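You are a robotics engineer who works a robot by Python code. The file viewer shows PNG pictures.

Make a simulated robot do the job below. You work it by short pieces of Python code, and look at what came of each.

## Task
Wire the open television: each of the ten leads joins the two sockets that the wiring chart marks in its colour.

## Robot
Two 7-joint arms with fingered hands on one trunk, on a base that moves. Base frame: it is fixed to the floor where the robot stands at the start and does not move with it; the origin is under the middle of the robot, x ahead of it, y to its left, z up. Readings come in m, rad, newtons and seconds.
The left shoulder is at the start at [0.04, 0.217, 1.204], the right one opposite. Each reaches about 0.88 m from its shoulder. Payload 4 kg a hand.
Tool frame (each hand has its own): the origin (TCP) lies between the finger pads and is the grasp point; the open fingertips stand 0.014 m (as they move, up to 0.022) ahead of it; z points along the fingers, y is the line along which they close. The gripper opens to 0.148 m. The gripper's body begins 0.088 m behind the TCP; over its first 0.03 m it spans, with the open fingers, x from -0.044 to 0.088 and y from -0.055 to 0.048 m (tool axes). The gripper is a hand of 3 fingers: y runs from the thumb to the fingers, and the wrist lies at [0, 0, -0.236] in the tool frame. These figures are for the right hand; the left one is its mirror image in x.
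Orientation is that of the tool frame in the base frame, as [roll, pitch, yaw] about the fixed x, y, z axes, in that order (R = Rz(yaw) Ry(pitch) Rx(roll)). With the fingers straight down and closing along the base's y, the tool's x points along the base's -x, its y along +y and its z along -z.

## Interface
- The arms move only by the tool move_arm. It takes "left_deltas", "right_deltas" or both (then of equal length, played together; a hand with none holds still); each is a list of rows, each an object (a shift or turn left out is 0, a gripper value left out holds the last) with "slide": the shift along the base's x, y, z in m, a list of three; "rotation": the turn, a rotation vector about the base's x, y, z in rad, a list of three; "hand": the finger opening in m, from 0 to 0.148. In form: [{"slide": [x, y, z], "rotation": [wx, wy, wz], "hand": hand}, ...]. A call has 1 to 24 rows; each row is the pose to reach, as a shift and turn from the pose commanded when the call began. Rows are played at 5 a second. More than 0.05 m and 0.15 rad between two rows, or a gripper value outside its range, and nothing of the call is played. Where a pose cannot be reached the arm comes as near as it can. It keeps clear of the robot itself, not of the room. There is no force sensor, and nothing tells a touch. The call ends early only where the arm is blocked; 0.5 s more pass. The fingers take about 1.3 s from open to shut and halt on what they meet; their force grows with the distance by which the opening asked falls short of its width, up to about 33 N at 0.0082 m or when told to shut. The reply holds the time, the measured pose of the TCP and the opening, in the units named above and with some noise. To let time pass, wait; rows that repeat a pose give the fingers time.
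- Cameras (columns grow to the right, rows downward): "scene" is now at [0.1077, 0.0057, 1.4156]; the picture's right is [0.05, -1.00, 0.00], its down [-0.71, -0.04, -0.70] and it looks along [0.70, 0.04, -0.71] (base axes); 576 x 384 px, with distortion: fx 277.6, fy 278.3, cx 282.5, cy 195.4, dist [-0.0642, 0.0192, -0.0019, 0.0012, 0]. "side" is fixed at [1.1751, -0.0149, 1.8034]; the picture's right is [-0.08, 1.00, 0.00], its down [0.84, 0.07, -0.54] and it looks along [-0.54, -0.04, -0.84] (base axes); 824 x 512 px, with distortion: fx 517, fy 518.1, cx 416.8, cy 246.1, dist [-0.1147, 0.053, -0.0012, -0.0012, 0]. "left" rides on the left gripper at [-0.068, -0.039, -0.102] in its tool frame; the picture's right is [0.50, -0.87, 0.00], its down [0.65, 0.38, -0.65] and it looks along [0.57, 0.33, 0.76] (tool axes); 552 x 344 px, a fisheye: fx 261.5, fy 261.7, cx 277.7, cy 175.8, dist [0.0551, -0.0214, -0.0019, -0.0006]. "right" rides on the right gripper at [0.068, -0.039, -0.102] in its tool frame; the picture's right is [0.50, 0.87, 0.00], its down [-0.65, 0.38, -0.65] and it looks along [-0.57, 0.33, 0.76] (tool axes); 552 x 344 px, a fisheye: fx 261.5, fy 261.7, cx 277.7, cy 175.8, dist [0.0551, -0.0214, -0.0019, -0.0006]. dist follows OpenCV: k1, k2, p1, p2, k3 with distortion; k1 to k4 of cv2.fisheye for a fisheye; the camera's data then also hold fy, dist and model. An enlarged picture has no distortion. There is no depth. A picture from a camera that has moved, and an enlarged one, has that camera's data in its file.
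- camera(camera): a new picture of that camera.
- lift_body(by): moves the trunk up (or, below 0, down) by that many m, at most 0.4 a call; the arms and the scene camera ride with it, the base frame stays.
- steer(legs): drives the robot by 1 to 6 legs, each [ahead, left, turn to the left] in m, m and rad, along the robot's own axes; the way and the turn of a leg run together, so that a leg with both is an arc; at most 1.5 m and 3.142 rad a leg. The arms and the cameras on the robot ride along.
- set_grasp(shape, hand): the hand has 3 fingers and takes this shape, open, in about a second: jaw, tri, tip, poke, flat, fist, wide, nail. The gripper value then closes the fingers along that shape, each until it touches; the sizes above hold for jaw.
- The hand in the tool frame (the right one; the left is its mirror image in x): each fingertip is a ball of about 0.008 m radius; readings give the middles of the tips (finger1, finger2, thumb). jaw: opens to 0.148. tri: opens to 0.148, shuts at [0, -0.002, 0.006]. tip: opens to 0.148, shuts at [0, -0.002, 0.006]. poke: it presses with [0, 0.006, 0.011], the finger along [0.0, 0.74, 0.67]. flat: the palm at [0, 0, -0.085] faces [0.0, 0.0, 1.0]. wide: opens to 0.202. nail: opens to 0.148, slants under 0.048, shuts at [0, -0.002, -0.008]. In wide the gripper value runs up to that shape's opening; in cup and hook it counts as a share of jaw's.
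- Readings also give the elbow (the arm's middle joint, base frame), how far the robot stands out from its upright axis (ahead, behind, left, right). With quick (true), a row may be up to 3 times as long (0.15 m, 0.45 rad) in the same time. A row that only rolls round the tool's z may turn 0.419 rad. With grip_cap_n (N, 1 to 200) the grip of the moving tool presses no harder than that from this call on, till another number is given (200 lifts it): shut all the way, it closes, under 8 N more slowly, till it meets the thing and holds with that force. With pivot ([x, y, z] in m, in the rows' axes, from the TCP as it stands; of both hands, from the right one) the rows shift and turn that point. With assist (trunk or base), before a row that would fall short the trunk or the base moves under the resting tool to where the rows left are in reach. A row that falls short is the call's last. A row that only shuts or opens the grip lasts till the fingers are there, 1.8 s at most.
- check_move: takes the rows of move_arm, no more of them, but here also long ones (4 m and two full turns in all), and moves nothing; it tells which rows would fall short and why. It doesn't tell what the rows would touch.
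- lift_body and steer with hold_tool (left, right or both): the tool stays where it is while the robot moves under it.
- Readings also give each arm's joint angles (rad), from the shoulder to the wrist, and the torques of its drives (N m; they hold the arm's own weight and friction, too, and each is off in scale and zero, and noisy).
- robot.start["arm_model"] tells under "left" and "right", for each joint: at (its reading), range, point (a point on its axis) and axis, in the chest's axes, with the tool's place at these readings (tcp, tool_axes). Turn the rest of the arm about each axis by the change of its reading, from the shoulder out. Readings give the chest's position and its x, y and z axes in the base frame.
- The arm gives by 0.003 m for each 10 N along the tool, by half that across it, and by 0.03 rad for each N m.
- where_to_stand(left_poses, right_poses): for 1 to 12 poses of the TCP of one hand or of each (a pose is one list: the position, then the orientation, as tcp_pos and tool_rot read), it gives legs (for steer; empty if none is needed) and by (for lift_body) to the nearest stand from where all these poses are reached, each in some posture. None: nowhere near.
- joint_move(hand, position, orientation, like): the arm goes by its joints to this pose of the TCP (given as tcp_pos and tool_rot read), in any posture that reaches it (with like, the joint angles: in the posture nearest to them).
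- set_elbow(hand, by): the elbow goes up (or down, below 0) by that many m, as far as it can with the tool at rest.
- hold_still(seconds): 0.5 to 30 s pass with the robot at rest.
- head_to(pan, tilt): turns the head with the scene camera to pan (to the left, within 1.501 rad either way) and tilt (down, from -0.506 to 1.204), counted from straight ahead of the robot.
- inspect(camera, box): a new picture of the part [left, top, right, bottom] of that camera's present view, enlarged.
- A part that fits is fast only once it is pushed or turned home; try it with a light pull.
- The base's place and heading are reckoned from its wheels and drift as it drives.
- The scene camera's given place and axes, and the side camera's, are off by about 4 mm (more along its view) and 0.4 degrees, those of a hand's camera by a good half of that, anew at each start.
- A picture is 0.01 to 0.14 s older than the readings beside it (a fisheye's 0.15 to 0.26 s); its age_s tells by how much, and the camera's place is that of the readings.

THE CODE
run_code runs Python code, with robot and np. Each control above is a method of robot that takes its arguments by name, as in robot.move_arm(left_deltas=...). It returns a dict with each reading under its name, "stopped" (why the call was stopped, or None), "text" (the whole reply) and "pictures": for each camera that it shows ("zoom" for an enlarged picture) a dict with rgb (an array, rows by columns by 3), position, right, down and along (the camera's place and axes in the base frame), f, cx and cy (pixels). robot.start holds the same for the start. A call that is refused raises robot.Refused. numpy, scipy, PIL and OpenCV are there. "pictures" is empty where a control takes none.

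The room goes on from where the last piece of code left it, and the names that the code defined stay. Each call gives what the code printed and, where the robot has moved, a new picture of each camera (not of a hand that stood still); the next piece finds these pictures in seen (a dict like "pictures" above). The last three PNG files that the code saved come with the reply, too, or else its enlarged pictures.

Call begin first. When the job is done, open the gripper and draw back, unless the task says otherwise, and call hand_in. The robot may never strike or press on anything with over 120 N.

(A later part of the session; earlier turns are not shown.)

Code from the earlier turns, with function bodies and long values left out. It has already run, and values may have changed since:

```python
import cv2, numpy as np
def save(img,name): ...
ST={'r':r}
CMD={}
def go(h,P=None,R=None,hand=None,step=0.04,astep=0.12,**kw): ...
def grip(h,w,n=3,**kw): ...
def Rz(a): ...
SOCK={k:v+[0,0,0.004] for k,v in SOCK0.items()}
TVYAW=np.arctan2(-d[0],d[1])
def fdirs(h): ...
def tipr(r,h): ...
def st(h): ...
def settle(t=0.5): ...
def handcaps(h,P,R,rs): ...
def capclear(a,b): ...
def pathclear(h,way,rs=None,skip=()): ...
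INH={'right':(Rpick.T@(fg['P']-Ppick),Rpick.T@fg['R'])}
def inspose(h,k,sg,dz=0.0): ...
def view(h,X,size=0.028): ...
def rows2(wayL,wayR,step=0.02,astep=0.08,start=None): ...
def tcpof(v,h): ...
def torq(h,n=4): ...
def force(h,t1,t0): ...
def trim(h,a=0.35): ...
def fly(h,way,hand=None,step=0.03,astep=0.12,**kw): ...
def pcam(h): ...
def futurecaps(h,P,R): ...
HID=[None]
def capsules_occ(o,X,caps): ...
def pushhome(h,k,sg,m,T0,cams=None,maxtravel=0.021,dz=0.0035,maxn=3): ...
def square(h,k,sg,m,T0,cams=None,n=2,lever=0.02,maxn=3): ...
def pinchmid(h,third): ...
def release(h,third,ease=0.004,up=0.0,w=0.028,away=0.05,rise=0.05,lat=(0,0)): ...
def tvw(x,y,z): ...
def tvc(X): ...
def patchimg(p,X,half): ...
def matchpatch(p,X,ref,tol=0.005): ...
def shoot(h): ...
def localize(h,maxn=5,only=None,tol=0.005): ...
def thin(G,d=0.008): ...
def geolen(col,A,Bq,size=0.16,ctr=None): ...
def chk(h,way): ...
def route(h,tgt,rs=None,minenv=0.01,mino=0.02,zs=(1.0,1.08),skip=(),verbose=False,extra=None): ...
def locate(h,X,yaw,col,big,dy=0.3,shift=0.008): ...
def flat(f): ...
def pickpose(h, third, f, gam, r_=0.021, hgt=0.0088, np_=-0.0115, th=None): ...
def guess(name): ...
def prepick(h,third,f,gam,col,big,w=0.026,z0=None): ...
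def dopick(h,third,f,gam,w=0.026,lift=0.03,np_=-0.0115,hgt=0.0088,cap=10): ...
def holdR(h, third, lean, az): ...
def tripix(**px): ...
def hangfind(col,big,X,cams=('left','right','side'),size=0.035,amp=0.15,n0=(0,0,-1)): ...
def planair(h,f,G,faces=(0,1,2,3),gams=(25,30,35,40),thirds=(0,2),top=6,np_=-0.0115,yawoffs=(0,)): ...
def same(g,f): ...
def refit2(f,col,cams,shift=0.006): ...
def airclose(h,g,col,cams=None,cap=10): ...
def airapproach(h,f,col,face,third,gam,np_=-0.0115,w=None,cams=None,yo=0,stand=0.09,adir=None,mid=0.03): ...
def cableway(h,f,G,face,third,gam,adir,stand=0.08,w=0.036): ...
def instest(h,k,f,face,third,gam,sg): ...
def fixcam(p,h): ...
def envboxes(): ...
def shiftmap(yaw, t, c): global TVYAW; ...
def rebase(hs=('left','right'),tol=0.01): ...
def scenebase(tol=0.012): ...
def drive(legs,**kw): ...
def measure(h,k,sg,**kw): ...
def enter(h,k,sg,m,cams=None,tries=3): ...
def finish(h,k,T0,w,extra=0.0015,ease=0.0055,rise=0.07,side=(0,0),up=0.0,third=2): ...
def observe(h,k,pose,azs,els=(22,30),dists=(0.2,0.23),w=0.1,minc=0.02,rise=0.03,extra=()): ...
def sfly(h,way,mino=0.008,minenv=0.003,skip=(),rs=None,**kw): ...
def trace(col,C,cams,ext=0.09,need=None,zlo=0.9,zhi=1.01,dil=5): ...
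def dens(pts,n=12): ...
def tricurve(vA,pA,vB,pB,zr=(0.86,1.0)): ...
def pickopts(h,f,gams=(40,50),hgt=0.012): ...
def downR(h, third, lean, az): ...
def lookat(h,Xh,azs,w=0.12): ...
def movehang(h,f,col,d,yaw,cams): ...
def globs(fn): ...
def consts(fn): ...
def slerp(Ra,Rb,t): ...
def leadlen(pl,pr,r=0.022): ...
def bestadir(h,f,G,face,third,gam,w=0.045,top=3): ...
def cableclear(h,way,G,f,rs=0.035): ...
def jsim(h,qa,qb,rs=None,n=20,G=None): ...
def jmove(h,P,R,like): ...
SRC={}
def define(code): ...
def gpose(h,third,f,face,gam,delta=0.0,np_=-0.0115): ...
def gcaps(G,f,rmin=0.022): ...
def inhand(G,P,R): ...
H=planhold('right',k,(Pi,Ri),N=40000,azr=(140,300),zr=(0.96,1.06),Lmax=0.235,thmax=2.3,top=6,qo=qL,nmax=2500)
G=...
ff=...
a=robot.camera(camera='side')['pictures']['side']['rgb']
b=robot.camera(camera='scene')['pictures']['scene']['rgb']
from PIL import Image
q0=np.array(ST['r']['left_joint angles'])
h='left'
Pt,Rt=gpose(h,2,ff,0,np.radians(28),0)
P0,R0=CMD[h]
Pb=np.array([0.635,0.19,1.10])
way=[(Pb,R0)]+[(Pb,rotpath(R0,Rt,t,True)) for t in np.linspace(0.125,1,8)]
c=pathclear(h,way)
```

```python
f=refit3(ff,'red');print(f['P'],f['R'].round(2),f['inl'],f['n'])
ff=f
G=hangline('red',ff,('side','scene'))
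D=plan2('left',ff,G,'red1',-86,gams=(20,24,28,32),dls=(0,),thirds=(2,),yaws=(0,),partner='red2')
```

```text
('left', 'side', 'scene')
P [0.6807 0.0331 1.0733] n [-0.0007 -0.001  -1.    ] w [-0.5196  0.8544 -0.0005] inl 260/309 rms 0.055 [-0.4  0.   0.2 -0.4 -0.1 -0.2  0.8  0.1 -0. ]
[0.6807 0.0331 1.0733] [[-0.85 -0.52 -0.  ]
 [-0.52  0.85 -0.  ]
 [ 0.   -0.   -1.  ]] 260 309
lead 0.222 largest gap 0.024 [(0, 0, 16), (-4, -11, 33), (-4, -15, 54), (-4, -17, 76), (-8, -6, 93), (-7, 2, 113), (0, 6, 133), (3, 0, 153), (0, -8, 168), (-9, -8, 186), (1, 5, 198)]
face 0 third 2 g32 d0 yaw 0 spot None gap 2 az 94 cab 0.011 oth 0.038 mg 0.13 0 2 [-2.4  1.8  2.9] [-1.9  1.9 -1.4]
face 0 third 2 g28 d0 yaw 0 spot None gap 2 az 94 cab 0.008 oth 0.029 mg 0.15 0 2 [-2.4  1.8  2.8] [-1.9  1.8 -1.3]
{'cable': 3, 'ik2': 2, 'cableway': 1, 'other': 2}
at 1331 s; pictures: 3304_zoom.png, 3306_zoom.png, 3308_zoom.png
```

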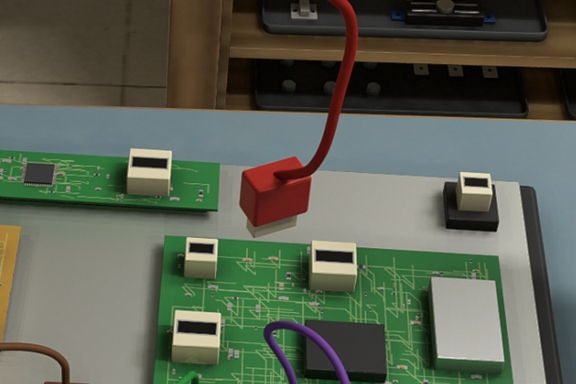

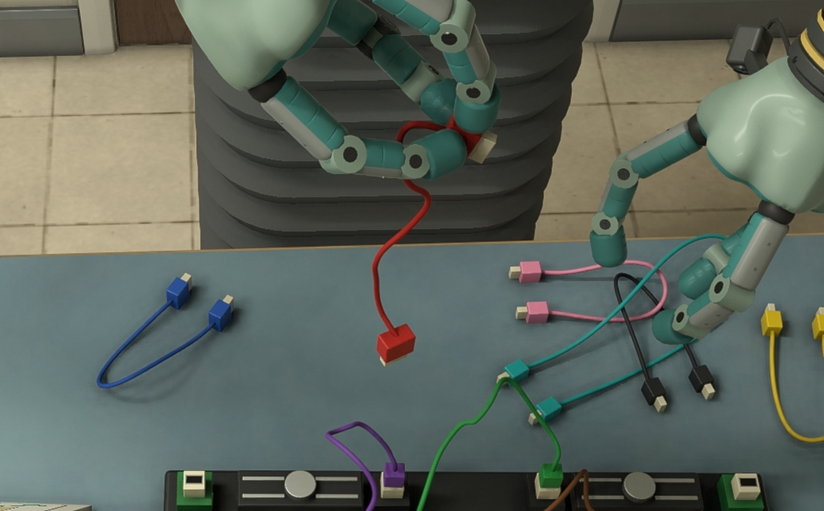

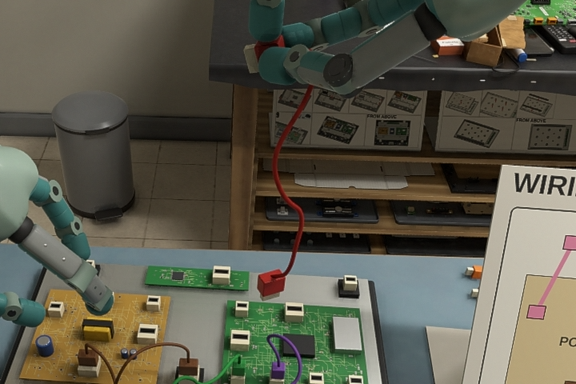

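```python
d=[x for x in D if x['gam']==28][0]
print(CLOSE)
g=airgrab('left',d,'red',moved=True)
print(INH.keys(),GAP)
```

```text
{'w': 0.0, 'cap': 10}
('left', 'side', 'scene')
P [0.6807 0.0331 1.0733] n [-0.0008 -0.0007 -1.    ] w [-0.5196  0.8544 -0.0002] inl 256/309 rms 0.054 [-0.4 -0.   0.2 -0.4 -0.  -0.2  0.8  0.  -0. ]
1 lead 0.04 loops 0.08 True (0.1513, 'plug_green2') 0.0793 (0.2479, 'table') True
left tcp [0.6429, 0.0932, 1.0849] q [1.347, 0.531, -1.063, 2.059, -2.321, 1.869, 2.866] elbow [0.5001, 0.428, 1.1775] w 0.0402 tips r [0.0282 0.0284 0.0282]
('left', 'side', 'scene')
P [0.6805 0.0328 1.0735] n [-0.0028 -0.0007 -1.    ] w [-0.521   0.8536  0.0009] inl 267/331 rms 0.056 [-0.7 -0.6  0.4 -0.1  0.3 -0.3  0.8  0.3 -0.1]
P [0.6806 0.0342 1.0727] n [-0.0039 -0.0001 -1.    ] w [-0.5264  0.8503  0.002 ] inl 205/224 rms 0.052 [ 0.5  1.2  0.  -0.5 -1.2 -0. ]
P [0.6807 0.0331 1.0738] n [-0.0096 -0.0005 -1.    ] w [-0.5261  0.8504  0.0046] inl 216/233 rms 0.056 [ 0.1  0.2  0.2 -0.1 -0.2 -0.2]
err tool mm [1.  0.7 0.9] rot 0.6
0.0082
P [0.6819 0.0282 1.0792] n [ 0.1319 -0.2098 -0.9688] w [-0.5373  0.8062 -0.2477] inl 132/162 rms 0.058 [-0.0054  0.0469  0.3138  0.007  -0.1789 -0.1067]
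z in plug [ 0.01 -0.24  0.97] tips [[9.3, 6.6, -6.0], [-10.5, 6.6, -6.2], [-1.8, 17.1, -5.9]]
left tcp [0.676, 0.0405, 1.0867] q [1.386, 0.37, -1.108, 1.888, -2.365, 1.854, 2.861] elbow [0.5274, 0.3768, 1.1878] w 0.0078 tips r [0.0116 0.0094 0.0067]
dict_keys(['right', 'left']) {'right': 0, 'left': 2}
at 1343 s; pictures: scene, left, side, ov.png
```

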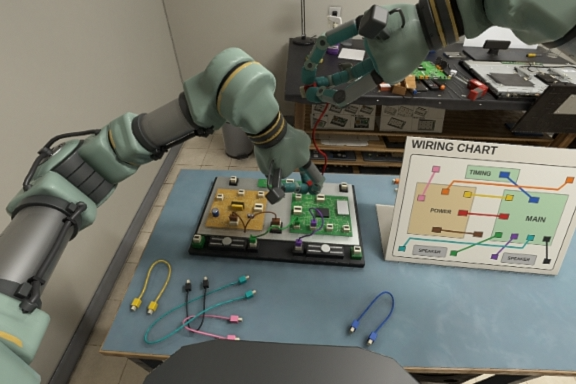

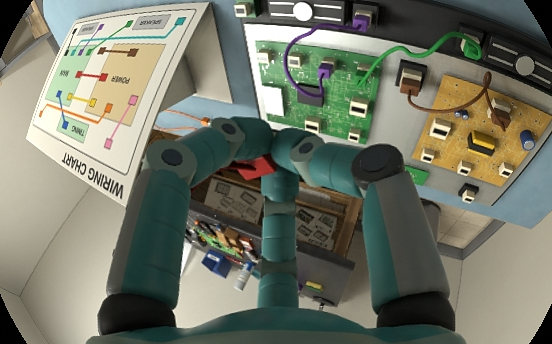

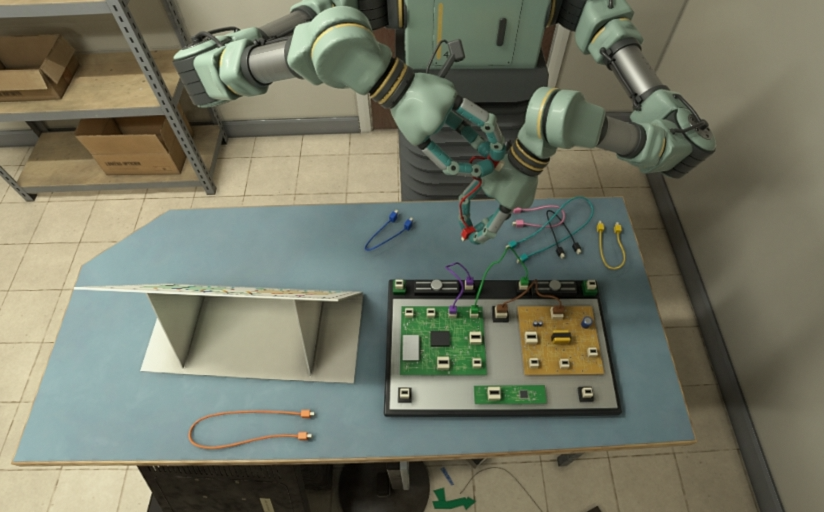

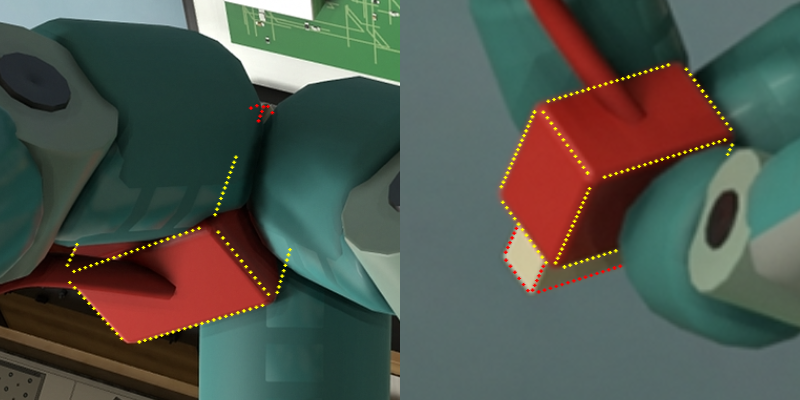

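```python
import dis
print(grip('left',0.0,n=1,grip_cap_n=7)[0])
def dump(fn):
    out=[]
    for ins in dis.get_instructions(fn):
        if ins.opname.startswith(('LOAD_FAST','LOAD_GLOBAL','LOAD_CONST','LOAD_ATTR','LOAD_METHOD','LOAD_DEREF','LOAD_SMALL')): out.append(str(ins.argrepr or ins.argval).replace('NULL + ','').replace(' + NULL','').replace('NULL|self + ','').replace('|self',''))
        elif ins.opname.startswith('STORE_FAST'): out.append('=>%s;'%ins.argrepr)
        elif ins.opname in('BINARY_OP','COMPARE_OP'): out.append(ins.argrepr)
        elif ins.opname.startswith('CALL'): out.append('()')
        elif ins.opname.startswith('POP_JUMP'): out.append('?')
        elif ins.opname.startswith('RETURN'): out.append('RET')
        elif ins.opname=='BINARY_SUBSCR': out.append('[]')
        elif ins.opname=='UNARY_NEGATIVE': out.append('neg')
    print(fn.__name__,':',' '.join(out));print()
for fn in (measure,enter,pushhome,square,finish): dump(fn)
```

```text
0.0078
measure : INH h [] =>old; _measure h, k sg kw () =>g; g 'inl' [] 0.72 g 'n' [] * bool(<) ? kw get 'search' () ? old INH h True kw 'search' _measure h, k sg kw () =>g; g RET

enter : range tries () =>t_; None HID 0 nudge h, m (0, 0, 3.0) () measure h, k sg, cams ('cams',) () =>m; range 3 () =>i; np abs m 'e' [] None 2 () max () 0.7 bool(<) ? m 'e' [] 2 [] 5 bool(<) ? nudge h, m (0, 0, 2.5) 0.8 False ('gain', 'rot') () measure h, k sg, cams ('cams',) () =>m; torq h 3 () =>T0, k; HID 0 nudge h, m (0, 0, -3.2) False 0.001 1.0 ('rot', 'step', 'gain') () measure h, k sg, cams False ('cams', 'update') () =>m; force h torq h 2 () T0 () =>F; print '  F' F () m 'e' [] 2 [] -0.9 bool(<) ? np abs m 'e' [] None 2 () max () 0.9 bool(<) ? print 'entered' () m, T0 True RET t_, tries 1 - bool(<) ? None HID 0 go h CMD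 h [] 0 [] (0, 0, 0.006) + 0.002 ('step',) () settle 0.7 () measure h, k sg, cams ('cams',) () =>m; None HID 0 m T0 False RET

pushhome : k HID 0 0 =>tr; tr, maxtravel bool(<) ? min dz 0.002 max 0 m 'e' [] 2 [] m 'D' [] 5 [] 1000 * + 0.2 + () 0.001 * + () =>d, tr; d += =>tr; go h CMD h [] 0 [] 0 0 d neg + 0.0012 ('step',) () settle 0.7 () measure h, k sg, cams maxn ('cams', 'maxn') () =>m; force h torq h 2 () T0 () =>F; print '  travel %.1f' tr 1000 * % 'F' F () m 'e' [] 2 [] m 'D' [] 5 [] neg 1000 * 0.15 + bool(<) ? np abs m 'a' [] None 2 () max () 9 bool(>) ? F 2 [] 24 bool(>) ? tr, maxtravel bool(<) ? None HID 0 m F RET

square : k HID 0 range n () =>i; np abs m 'a' [] () max () 1.8 bool(<) ? np radians m 'a' [] () =>a; Rz TVYAW () =>Rv; CMD h [] =>Pc, Rc; cv2 Rodrigues Rv neg a @ 0.7 * () 0 [] =>dR; Pc, Rc INH h [] 0 [] INH h [] 1 [] None None 2 [] 0.004 * + @ + =>piv, Rv; neg np r_ np clip m 'e' [] None 2 -1 1 () 0 * 0 [] @ 0.001 * =>d; Rv np cross a neg (1, 1, 0) * (0, 0, 0.008) () @ =>extra; go h, piv dR, Pc piv - @ + d + extra + dR, Rc @ 0.001 0.02 ('step', 'astep') () settle 0.7 () measure h, k sg, cams maxn ('cams', 'maxn') () =>m; print '  F' force h torq h 2 () T0 () () None HID 0 m RET

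finish : go h CMD h [] 0 [] 0 0 extra neg + 0.001 ('step',) () settle () print 'last push' force h torq h 2 () T0 () () go h CMD h [] 0 [] 0 0 ease + 0.002 ('step',) () up ? pinchmid h, third () =>pm; CMD h [] =>Pc, Rc; Rc fdirs h () third [] @ =>u; 0 u 2 u np linalg norm u () /= =>u; grip h, w 0.013 - 3 ('n',) () rodr np cross u (0, 0, 1) () up () =>dR, Pc; Rc, pm @ + =>piv; go h, piv dR, Pc piv - @ + dR, Rc @ 0.003 0.05 ('step', 'astep') () grip h, w 4 ('n',) () np r_ side 0.0 [] =>s; go h CMD h [] 0 [] (0, 0, 0.016) + 0.005 ('step',) () go h CMD h [] 0 [] s 0.3 * + (0, 0, 0.01) + w 0.012 + 0.008 ('hand', 'step') () go h CMD h [] 0 [] s 0.7 * + 0 0 rise 0.026 - + 0.012 ('step',) () settle () trim h 0.5 () DONE add k () INH pop h None () RET
at 1344 s; pictures: scene, side
```

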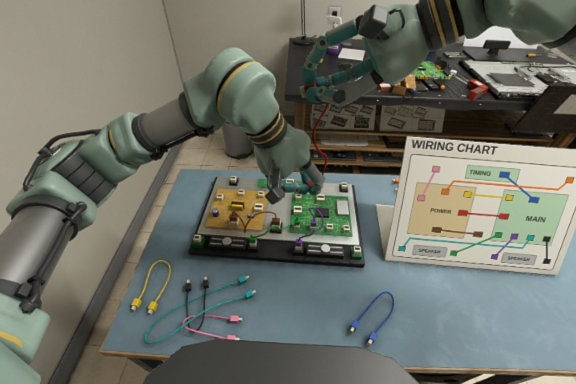

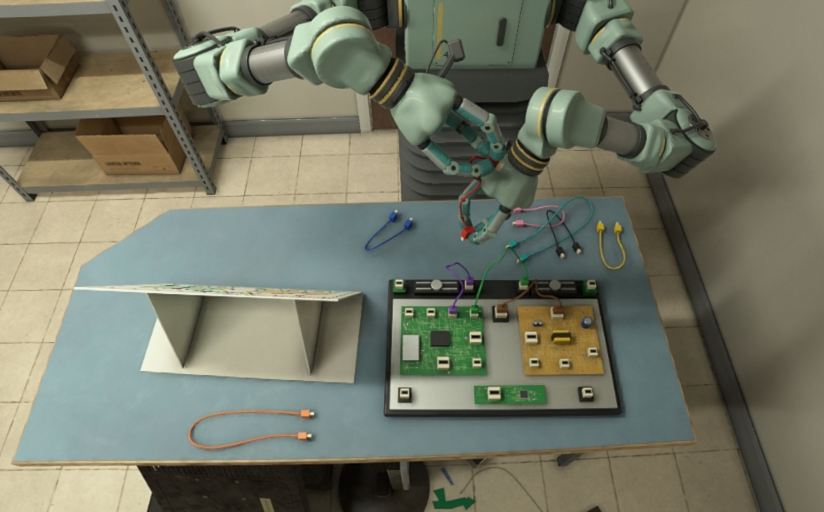

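```python
Pi,Ri=inspose('left','red1',-1,0.008)
print(tvc(Pi),Ri[:,2].round(2),(Ri@fdirs('left')[2]).round(2))
Ph,Rh=H[0];Ph=Ph+np.array([0,0,0.003]);print(tvc(Ph),Rh[:,2].round(2))
print(leadlen2((Pi,Ri),(Ph,Rh)), capclear(handcaps('left',Pi,Ri,tipr(ST['r'],'left')),handcaps('right',Ph,Rh,tipr(ST['r'],'right'))), sightclear('right',Ph,Rh,'red1'))
print([np.degrees(rollof(CMD['left'][1],Ri,l)) for l in (False,True)],[np.degrees(rollof(CMD['right'][1],Rh,l)) for l in (False,True)])
W=plan_pair(dict(left=(Pi,Ri),right=(Ph,Rh)),N=250)
```

```text
[113.5795  46.8442 914.1239] [-0.    0.24 -0.97] [ 0.04 -0.97 -0.24]
[ 26.4781  54.9278 976.213 ] [ 0.82  0.31 -0.48]
(np.float64(0.21971125907218705), np.float64(1.6620587302556995)) 0.02323333270901303 0.006338529759016223
[np.float64(-148.91080356938804), np.float64(211.08919643061196)] [np.float64(-119.61203766422982), np.float64(240.38796233577017)]
rolls {'left': 211, 'right': -119} {'left': True, 'right': False}
cost 0.45 {'hands': 0.023, 'L': np.float64(0.249), 'th': 95, 'loops': 0.024, 'left': 0.45, 'right': 0.12, 'arms': 0.023} 249
at 1344 s; pictures: none, as the robot has not moved
```

```python
rows=rows2(W['left'],W['right'],step=0.03,astep=0.3)
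print([round(leadlen2(r['left'],r['right'])[0],3) for r in rows])
ok=run2([W]);print(ok)
```

```text
[np.float64(0.226), np.float64(0.234), np.float64(0.249), np.float64(0.236), np.float64(0.224), np.float64(0.213), np.float64(0.21), np.float64(0.209), np.float64(0.209), np.float64(0.209), np.float64(0.209), np.float64(0.21), np.float64(0.212), np.float64(0.214), np.float64(0.217), np.float64(0.22), np.float64(0.22)]
{'env': (0.028, 'red1'), 'hands': 0.0232, 'dist': 0.174, 'arm': (0.1591, 'chart'), 'body': 0.056, 'ikleft': True, 'ikright': True, 'L': 0.249, 'th': 95, 'loops': 0.024}
left tcp [0.7761, 0.157, 0.9405] q [1.656, 0.059, -2.028, 1.021, -1.934, 1.691, -1.222] elbow [0.5626, 0.2677, 1.2536] w 0.0074 tips r [0.0123 0.009  0.0052]
right tcp [0.6886, 0.1578, 1.0006] q [1.511, 0.066, -1.93, 2.051, 0.948, -1.965, 0.944] elbow [0.6068, -0.1573, 1.2025] w 0.0144 tips r [0.0095 0.0125 0.0132]
True
at 1358 s; pictures: scene, right, left, side
```

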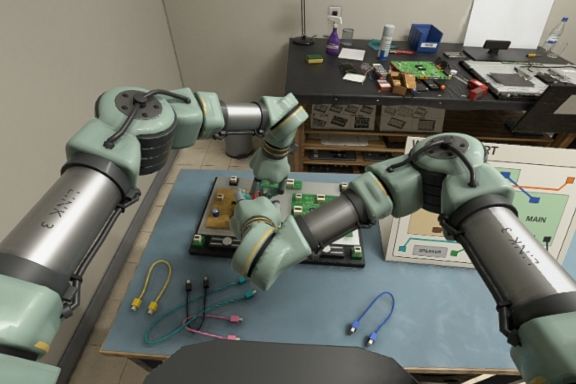

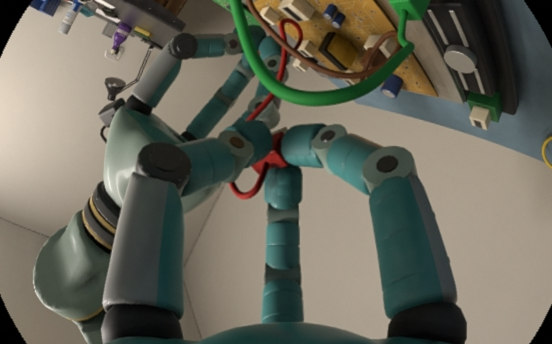

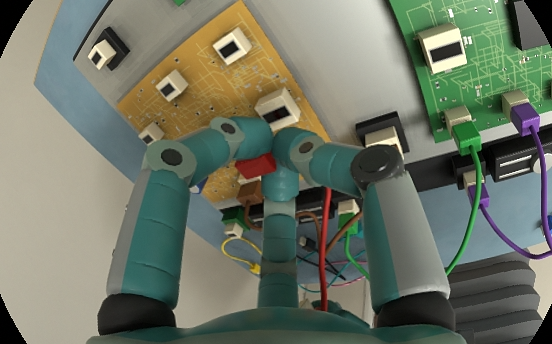

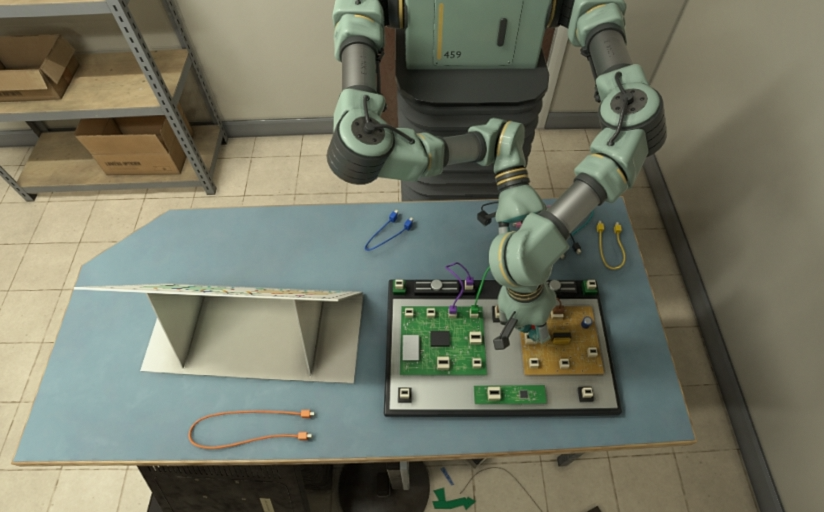

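```python
ok=run2([dict(left=[(Pi+np.array([0,0,0.004]),Ri)],right=[(Ph,Rh)])],env=0.002,loops=0.002,step=0.008);print(ok)
m=measure('left','red1',-1,search=True)
print(tipsin('left'))
```

```text
{'env': (0.0073, 'red1'), 'hands': 0.0232, 'dist': 0.103, 'arm': (0.1505, 'chart'), 'body': 0.051, 'ikleft': True, 'ikright': True, 'L': 0.219, 'th': 96, 'loops': 0.01}
left tcp [0.7756, 0.1564, 0.9182] q [1.621, 0.051, -2.033, 1.002, -1.943, 1.663, -1.21] elbow [0.563, 0.2651, 1.2382] w 0.0072 tips r [0.0114 0.0101 0.0052]
right tcp [0.6879, 0.1574, 0.9764] q [1.475, 0.058, -1.974, 2.019, 0.888, -1.941, 0.955] elbow [0.6042, -0.1486, 1.1882] w 0.0144 tips r [0.0095 0.0125 0.0132]
True
P [0.7762 0.1691 0.9058] n [ 0.0184  0.019  -0.9996] w [ 0.0428 -0.999  -0.0182] inl 67/84 rms 0.048 [ 0.0078  0.0759  0.1216 -0.0082 -0.0736 -0.1266]
tip [-0.41  0.65  2.05] rot [ 1.  -1.1 -2. ] inl 67/84 offs 0.13 in hand [ 0.16  1.06 -1.97] [ 1.1 -1.  -1.9] creep 1.9 [4, 0]
[[  9.3   7.3  -8.9]
 [-10.6   7.   -8.4]
 [ -2.   16.2  -6.9]]
at 1361 s; pictures: scene, right, left, side, ov.png
```

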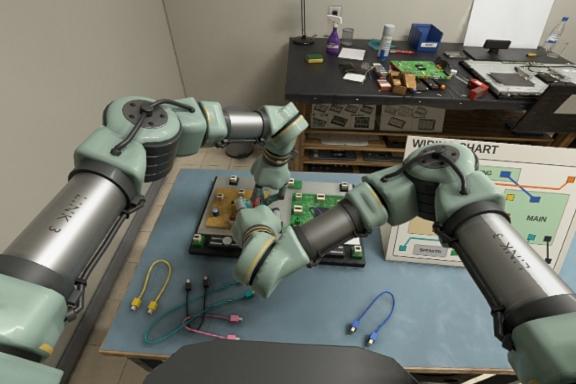

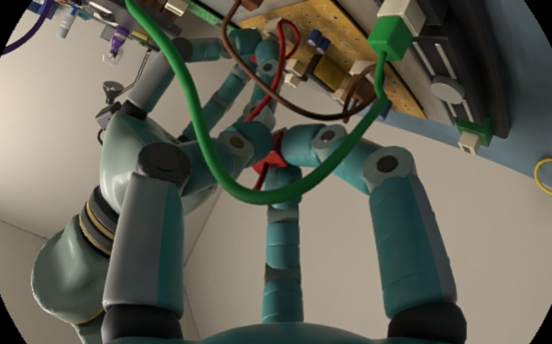

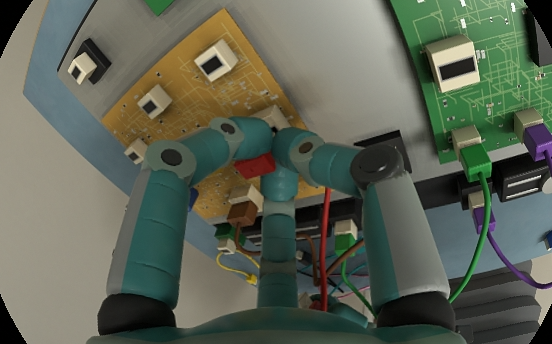

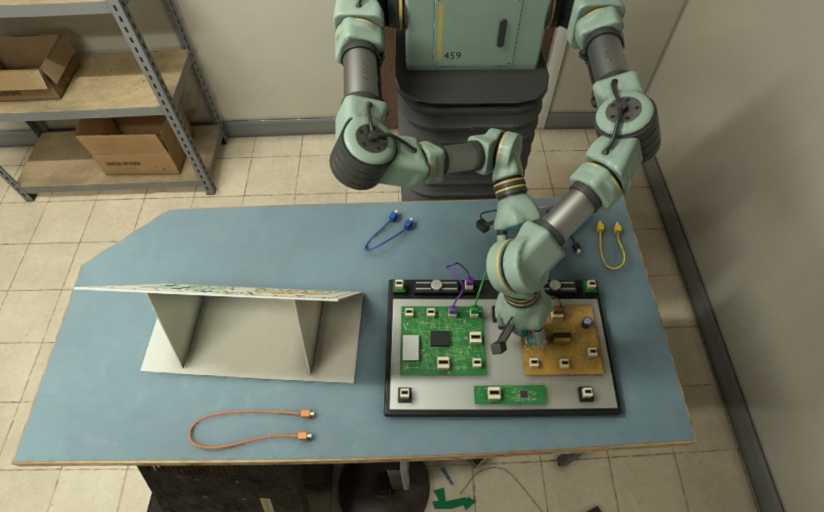

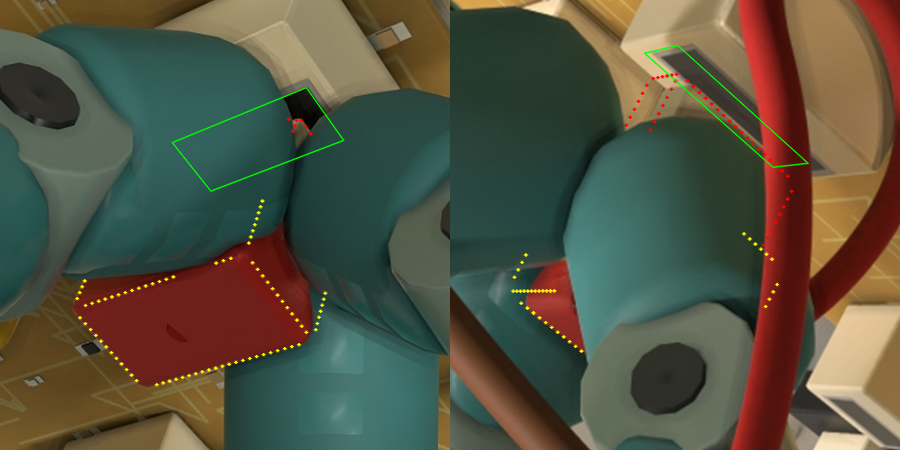

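```python
X=SOCK['red1']+np.array([0,0,0.008])
v1=view('right',X,0.06);v2=view('left',X,0.06);v3=view('right',X,0.022)
print(type(v1),v1.keys() if isinstance(v1,dict) else '')
save(v1['rgb'],'a.png');save(v2['rgb'],'b.png');save(v3['rgb'],'c.png')
```

```text
<class 'dict'> dict_keys(['position', 'right', 'down', 'along', 'f', 'cx', 'cy', 'age_s', 'rgb', 'caps', 'h'])
at 1361 s; pictures: a.png, b.png, c.png
```

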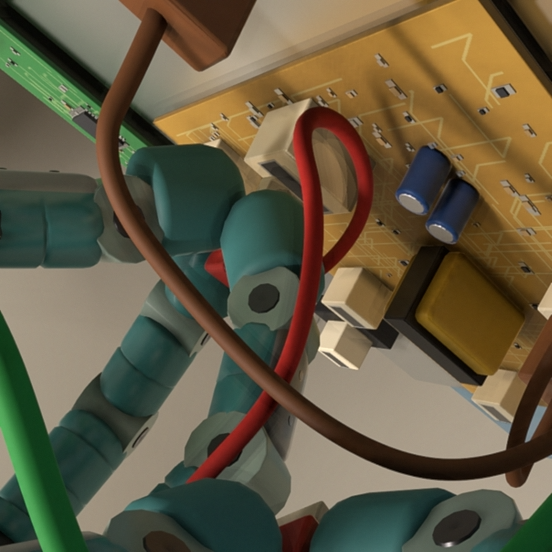

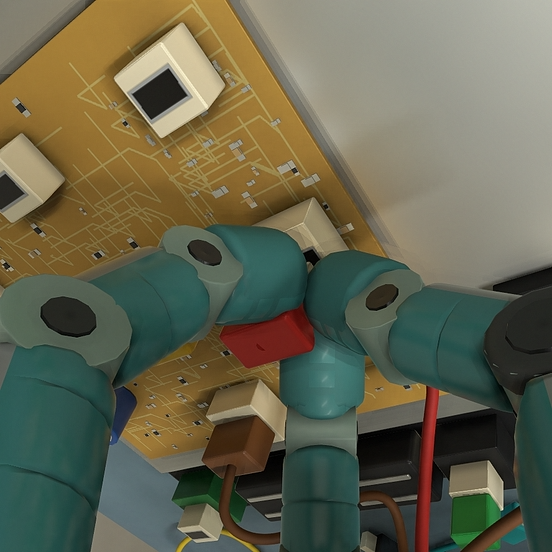

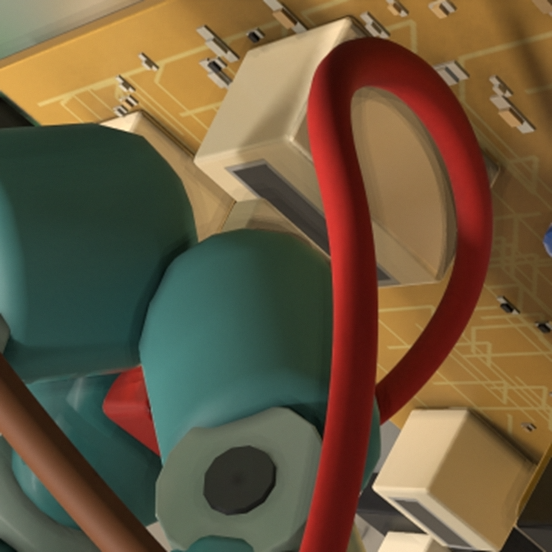

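```python
m,T0,ok=enter('left','red1',-1,m,tries=1);print(ok)
print(tipsin('left'))
X=SOCK['red1']+np.array([0,0,0.005]);save(view('right',X,0.022)['rgb'],'c.png')
```

```text
tip [-0.71  0.42  3.35] rot [-1.1  1.3  1.5] inl 63/80 offs 0.06 in hand [-0.3   0.07  0.03] [-1.1  1.1  1.5] creep 2.3 [4, 0]
tip [0.15 0.39 2.79] rot [-0.5  1.1  1.2] inl 59/73 offs 0.05 in hand [ 0.    0.05 -0.03] [ 0.6 -0.3 -0.3] creep 1.0 [4, 0]
tip [-0.35  0.74 -1.66] rot [1.6 1.9 4. ] inl 69/72 offs 0.07 in hand [-0.    0.46  0.9 ] [2.1 0.8 2.8] creep 1.7 [4, 0]
  F [-0.5 -0.6  2.4]
entered
True
[[ 9.3  7.7 -9. ]
 [-9.4  7.1 -8.7]
 [-1.9 17.2 -6.8]]
at 1370 s; pictures: scene, left, side, ov.png, c.png
```

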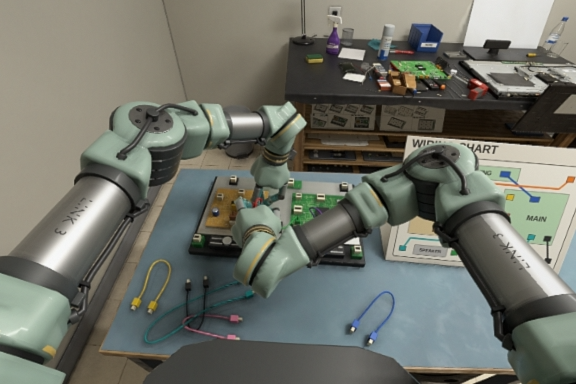

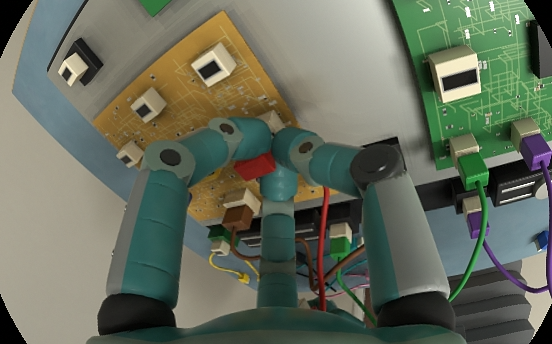

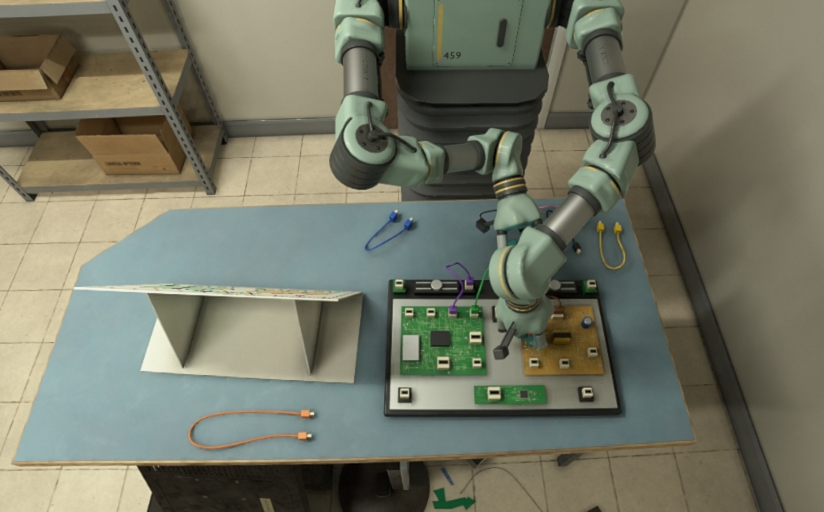

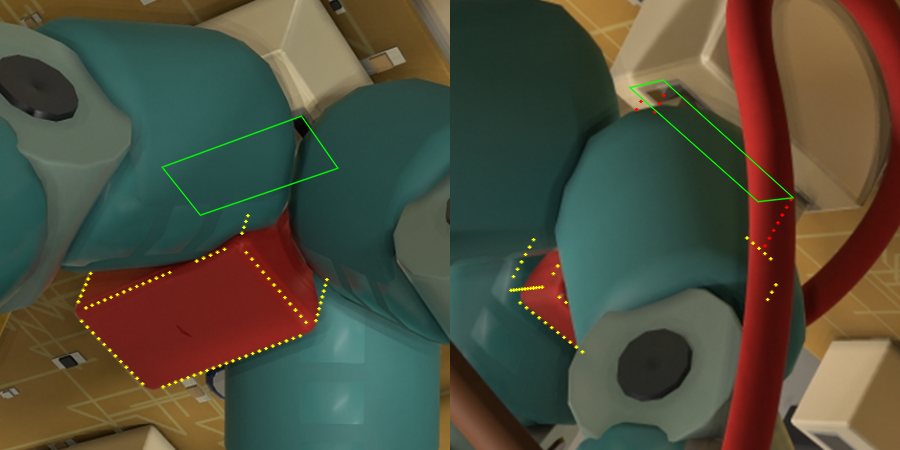

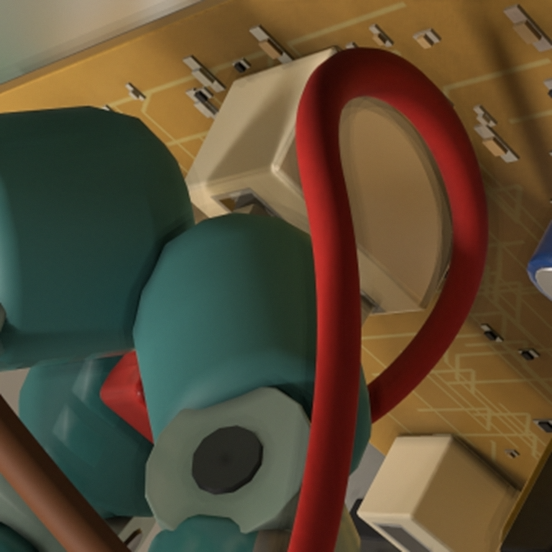

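```python
define('''
def push2(h,k,sg,m,T0,cams=None,maxtravel=0.02,dz=0.0025,lever=0.014,bias=(0,0),maxn=3,Fmax=24,amax=10,db=1.5):
    HID[0]=k;tr=0;Rv=Rz(TVYAW);F=np.zeros(3);lat=np.zeros(2)
    while tr<maxtravel:
        d=min(dz,0.002+max(0,m['e'][2]+m['D'][5]*1000+0.2)*0.001);tr+=d
        a=m['a'][:2];a=np.radians(np.sign(a)*np.maximum(np.abs(a)-db,0));s=np.clip(np.array([-a[1],a[0]])*lever,-0.001,0.001)+np.array(bias)*d
        s=np.clip(lat+s,-0.004,0.004)-lat;lat+=s
        go(h,CMD[h][0]+Rv@np.r_[s,-d],step=0.0012);settle(0.5)
        m=measure(h,k,sg,cams=cams,maxn=maxn);F=force(h,torq(h,2),T0);print('  travel %.1f'%(tr*1000),'lat',(lat*1000).round(1),'F',F)
        if m['e'][2]<-m['D'][5]*1000+0.15 or np.abs(m['a'][:2]).max()>amax or F[2]>Fmax or m['inl']<0.55*m['n']: break
    HID[0]=None;return m,F
''')
print(grip('left',0.0,n=2,grip_cap_n=20)[0]);st('left')
m,F=push2('left','red1',-1,m,T0,maxtravel=0.0074,bias=(0,0.1))
print(tipsin('left'))
```

```text
0.007
left tcp [0.7769, 0.1565, 0.9131] q [1.6, 0.033, -2.028, 0.927, -1.916, 1.679, -1.244] elbow [0.561, 0.2589, 1.2325] w 0.007 tips r [0.0119 0.0085 0.0022]
tip [-0.39 -0.47 -1.9 ] rot [1.2 3.1 3.6] inl 50/55 offs 0.05 in hand [-0.05 -0.37  1.79] [1.7 2.  2.4] creep 1.3 [3, 0]
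  travel 2.5 lat [-0.1  0.3] F [ 1.8 -1.7  2.4]
tip [-0.34  0.46 -1.87] rot [2.6 3.  2.4] inl 60/74 offs 0.18 in hand [0.27 0.54 0.52] [ 1.3  0.1 -1.1] creep 1.3 [3, 0]
  travel 5.0 lat [-0.5  0.5] F [ 0.4 -2.4  6.2]
tip [-0.77  0.91 -2.81] rot [5.9 3.1 2.1] inl 61/64 offs 0.09 in hand [-0.39  0.59  0.35] [ 3.3  0.2 -0.4] creep 0.8 [3, 0]
  travel 7.5 lat [-0.9  1. ] F [ 0.3 -2.9  8.6]
[[ 8.6  7.9 -8. ]
 [-8.2  8.  -7.4]
 [-1.8 15.5 -7.5]]
at 1377 s; pictures: scene, left, side, ov.png
```

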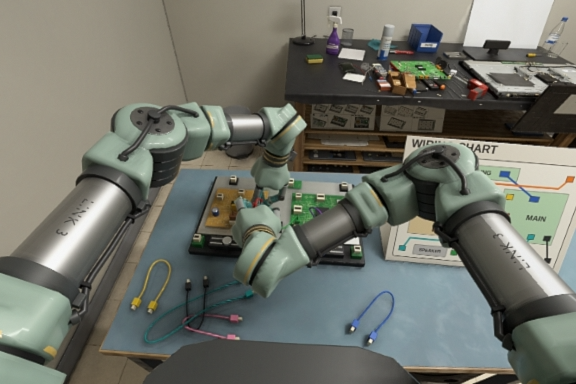

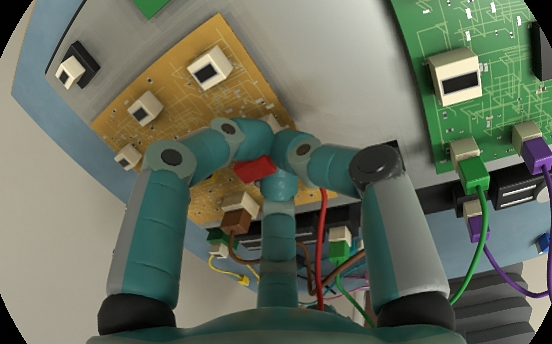

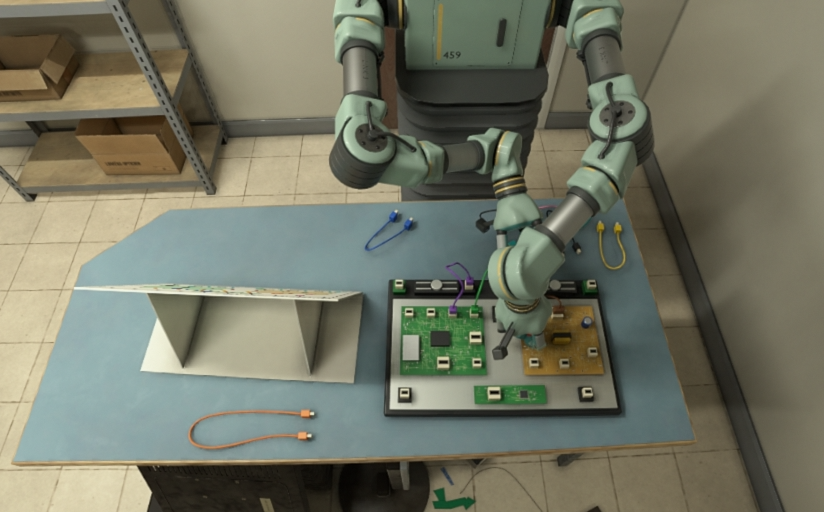

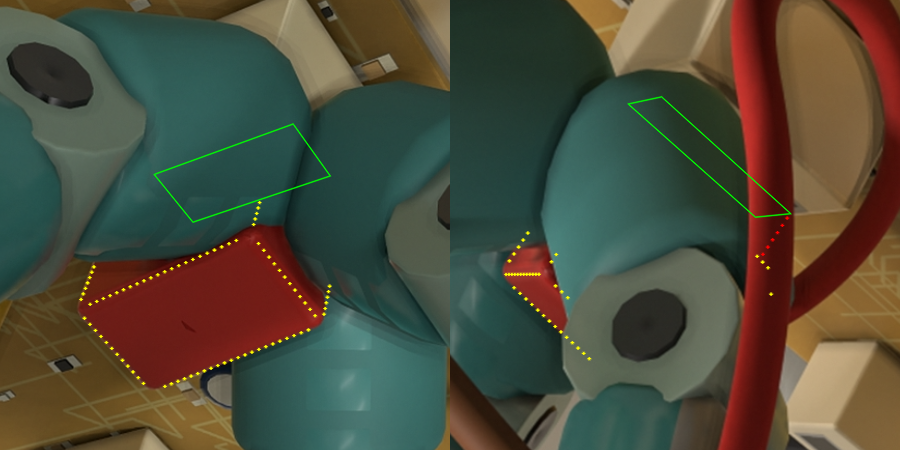

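```python
Rv=Rz(TVYAW);HID[0]='red1'
go('left',CMD['left'][0]+Rv@np.array([-0.0003,0.0015,0]),step=0.001);settle(0.5)
m=measure('left','red1',-1,maxn=3);print(force('left',torq('left',2),T0))
m,F=push2('left','red1',-1,m,T0,maxtravel=0.0039,dz=0.002,bias=(0,0.15))
print(tipsin('left'))
```

```text
tip [-0.9   0.95 -3.14] rot [7.4 3.2 1.8] inl 66/71 offs 0.06 in hand [-0.01 -0.06  0.28] [ 1.6  0.1 -0.3] creep 2.5 [3, 0]
[ 1.7 -5.4  8.4]
tip [-0.17  0.46 -2.85] rot [8.  1.5 2.1] inl 74/76 offs 0.11 in hand [ 0.63 -0.72  1.05] [ 0.7 -1.6  0.2] creep 1.4 [3, 0]
  travel 2.0 lat [-0.4  1.3] F [ 1.7 -6.9 11. ]
tip [ 0.18 -0.02 -3.17] rot [6.9 0.6 2.4] inl 72/79 offs 0.01 in hand [ 0.34 -0.38 -0.02] [-1.1 -0.9  0.3] creep 1.5 [3, 0]
  travel 4.0 lat [-0.4  2.6] F [ 2.5 -8.2 11. ]
[[ 7.9  6.8 -6.4]
 [-9.3  8.3 -7. ]
 [-2.6 15.  -6.2]]
at 1385 s; pictures: scene, side, ov.png
```

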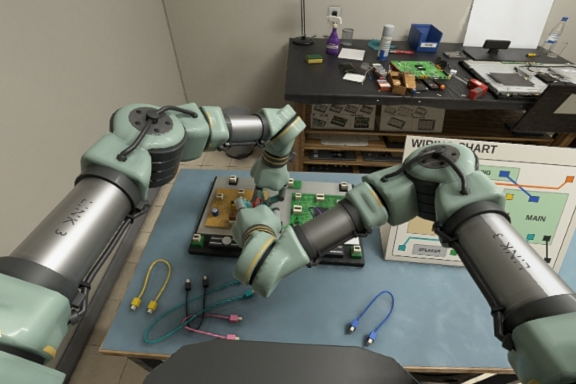

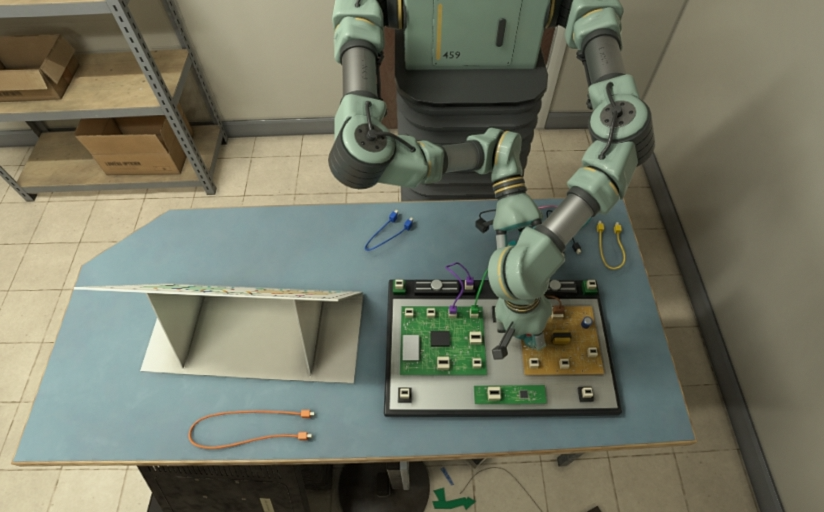

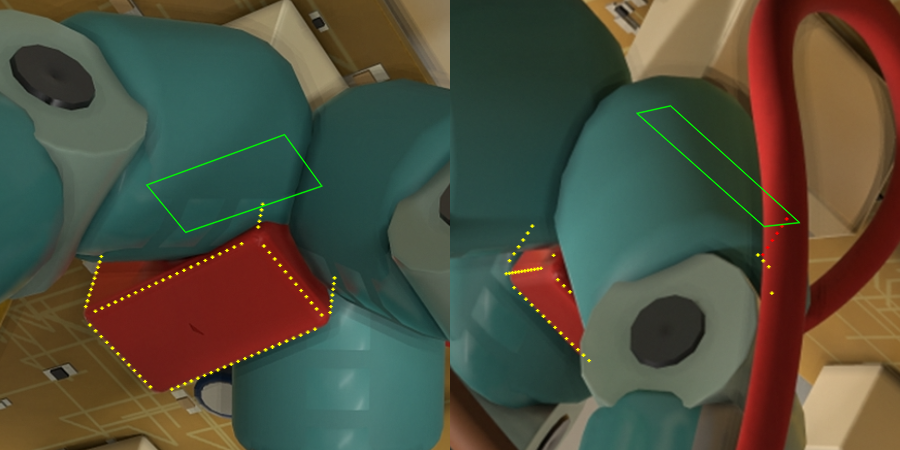

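```python
HID[0]='red1'
for i in range(2):
    go('left',CMD['left'][0]+Rv@np.array([0.0002,0.0013,0]),step=0.001);settle(0.5)
    m=measure('left','red1',-1,maxn=3);print(force('left',torq('left',2),T0))
print(tipsin('left'));st('left')
```

```text
tip [ 0.29  0.41 -4.06] rot [5.1 0.5 0.6] inl 65/69 offs 0.02 in hand [ 0.16 -0.2  -0.49] [-1.8 -0.1 -1.8] creep 1.1 [3, 0]
[ 2.3 -8.5 11.4]
tip [ 0.54  0.11 -4.95] rot [ 2.7 -0.1  0.5] inl 60/67 offs 0.04 in hand [ 0.08 -0.34 -0.38] [-2.3 -0.5 -0.1] creep 1.1 [3, 0]
[ 3.8 -9.5 10.2]
[[ 8.1  6.9 -7.1]
 [-9.2  8.5 -7.3]
 [-1.9 15.  -6.7]]
left tcp [0.7772, 0.1571, 0.9086] q [1.593, 0.047, -2.026, 0.946, -1.922, 1.656, -1.23] elbow [0.5649, 0.2632, 1.2258] w 0.0093 tips r [0.0109 0.0071 0.0046]
at 1391 s; pictures: scene, side, ov.png
```

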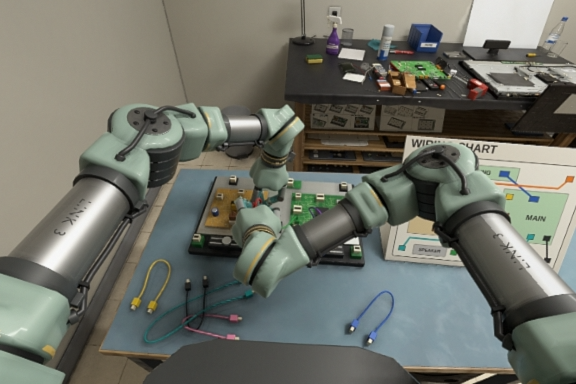

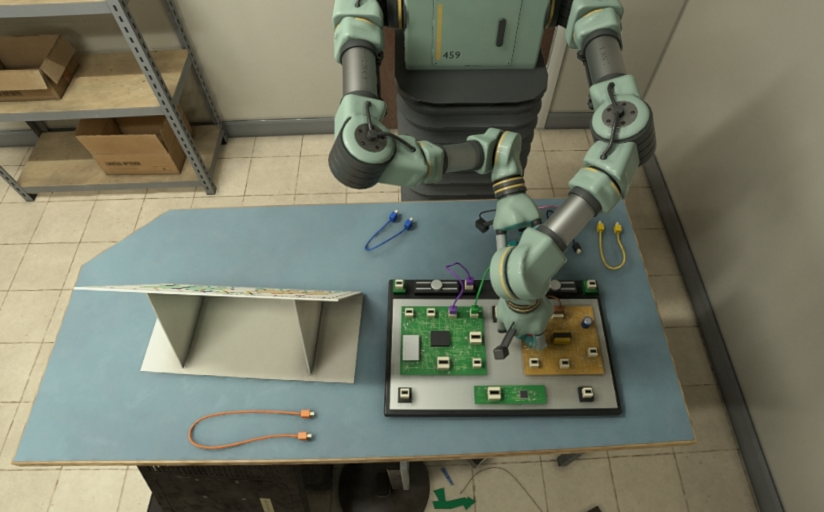

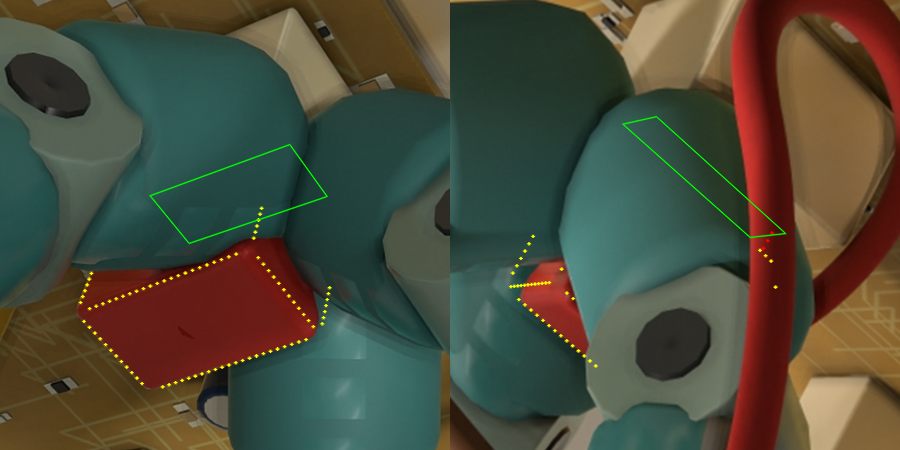

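```python
m,F=push2('left','red1',-1,m,T0,maxtravel=0.0059,dz=0.0015,bias=(0,0.1),db=1.0,lever=0.018)
print(tipsin('left'));st('left')
```

```text
tip [ 0.58  0.12 -5.07] rot [ 2.5 -0.2  0.3] inl 64/67 offs 0.04 in hand [ 0.03 -0.07  0.01] [-0.1 -0.1 -0.2] creep 1.3 [3, 0]
  travel 1.5 lat [0.  0.7] F [ 4.1 -9.8 12.1]
tip [ 0.6   0.12 -5.27] rot [ 1.6 -0.   0.1] inl 62/65 offs 0.03 in hand [-0.14 -0.91  0.07] [-0.9  0.1 -0.3] creep 2.4 [3, 0]
  travel 3.0 lat [0.  1.3] F [ 1.5 -9.3 16. ]
tip [-0.37  0.75 -6.  ] rot [ 1.4  1.1 -0.3] inl 59/66 offs 0.05 in hand [-0.83  0.5  -0.63] [-0.2  1.2 -0.4] creep 2.4 [3, 0]
  travel 4.5 lat [0.  1.6] F [  1.  -10.3  18. ]
tip [-0.68  0.91 -6.22] rot [0.6 1.4 0.2] inl 55/65 offs 0.07 in hand [-0.28  0.1  -0.07] [-0.7  0.4  0.4] creep 2.4 [3, 0]
  travel 6.0 lat [-0.   1.9] F [  0.4 -10.2  21.8]
[[ 9.3  8.4 -7.9]
 [-8.2  9.3 -7.5]
 [-0.8 15.4 -6.3]]
left tcp [0.7768, 0.1596, 0.9087] q [1.587, 0.045, -2.026, 0.929, -1.92, 1.655, -1.241] elbow [0.5618, 0.2614, 1.2261] w 0.0093 tips r [0.0107 0.0071 0.0053]
at 1400 s; pictures: scene, side, ov.png
```

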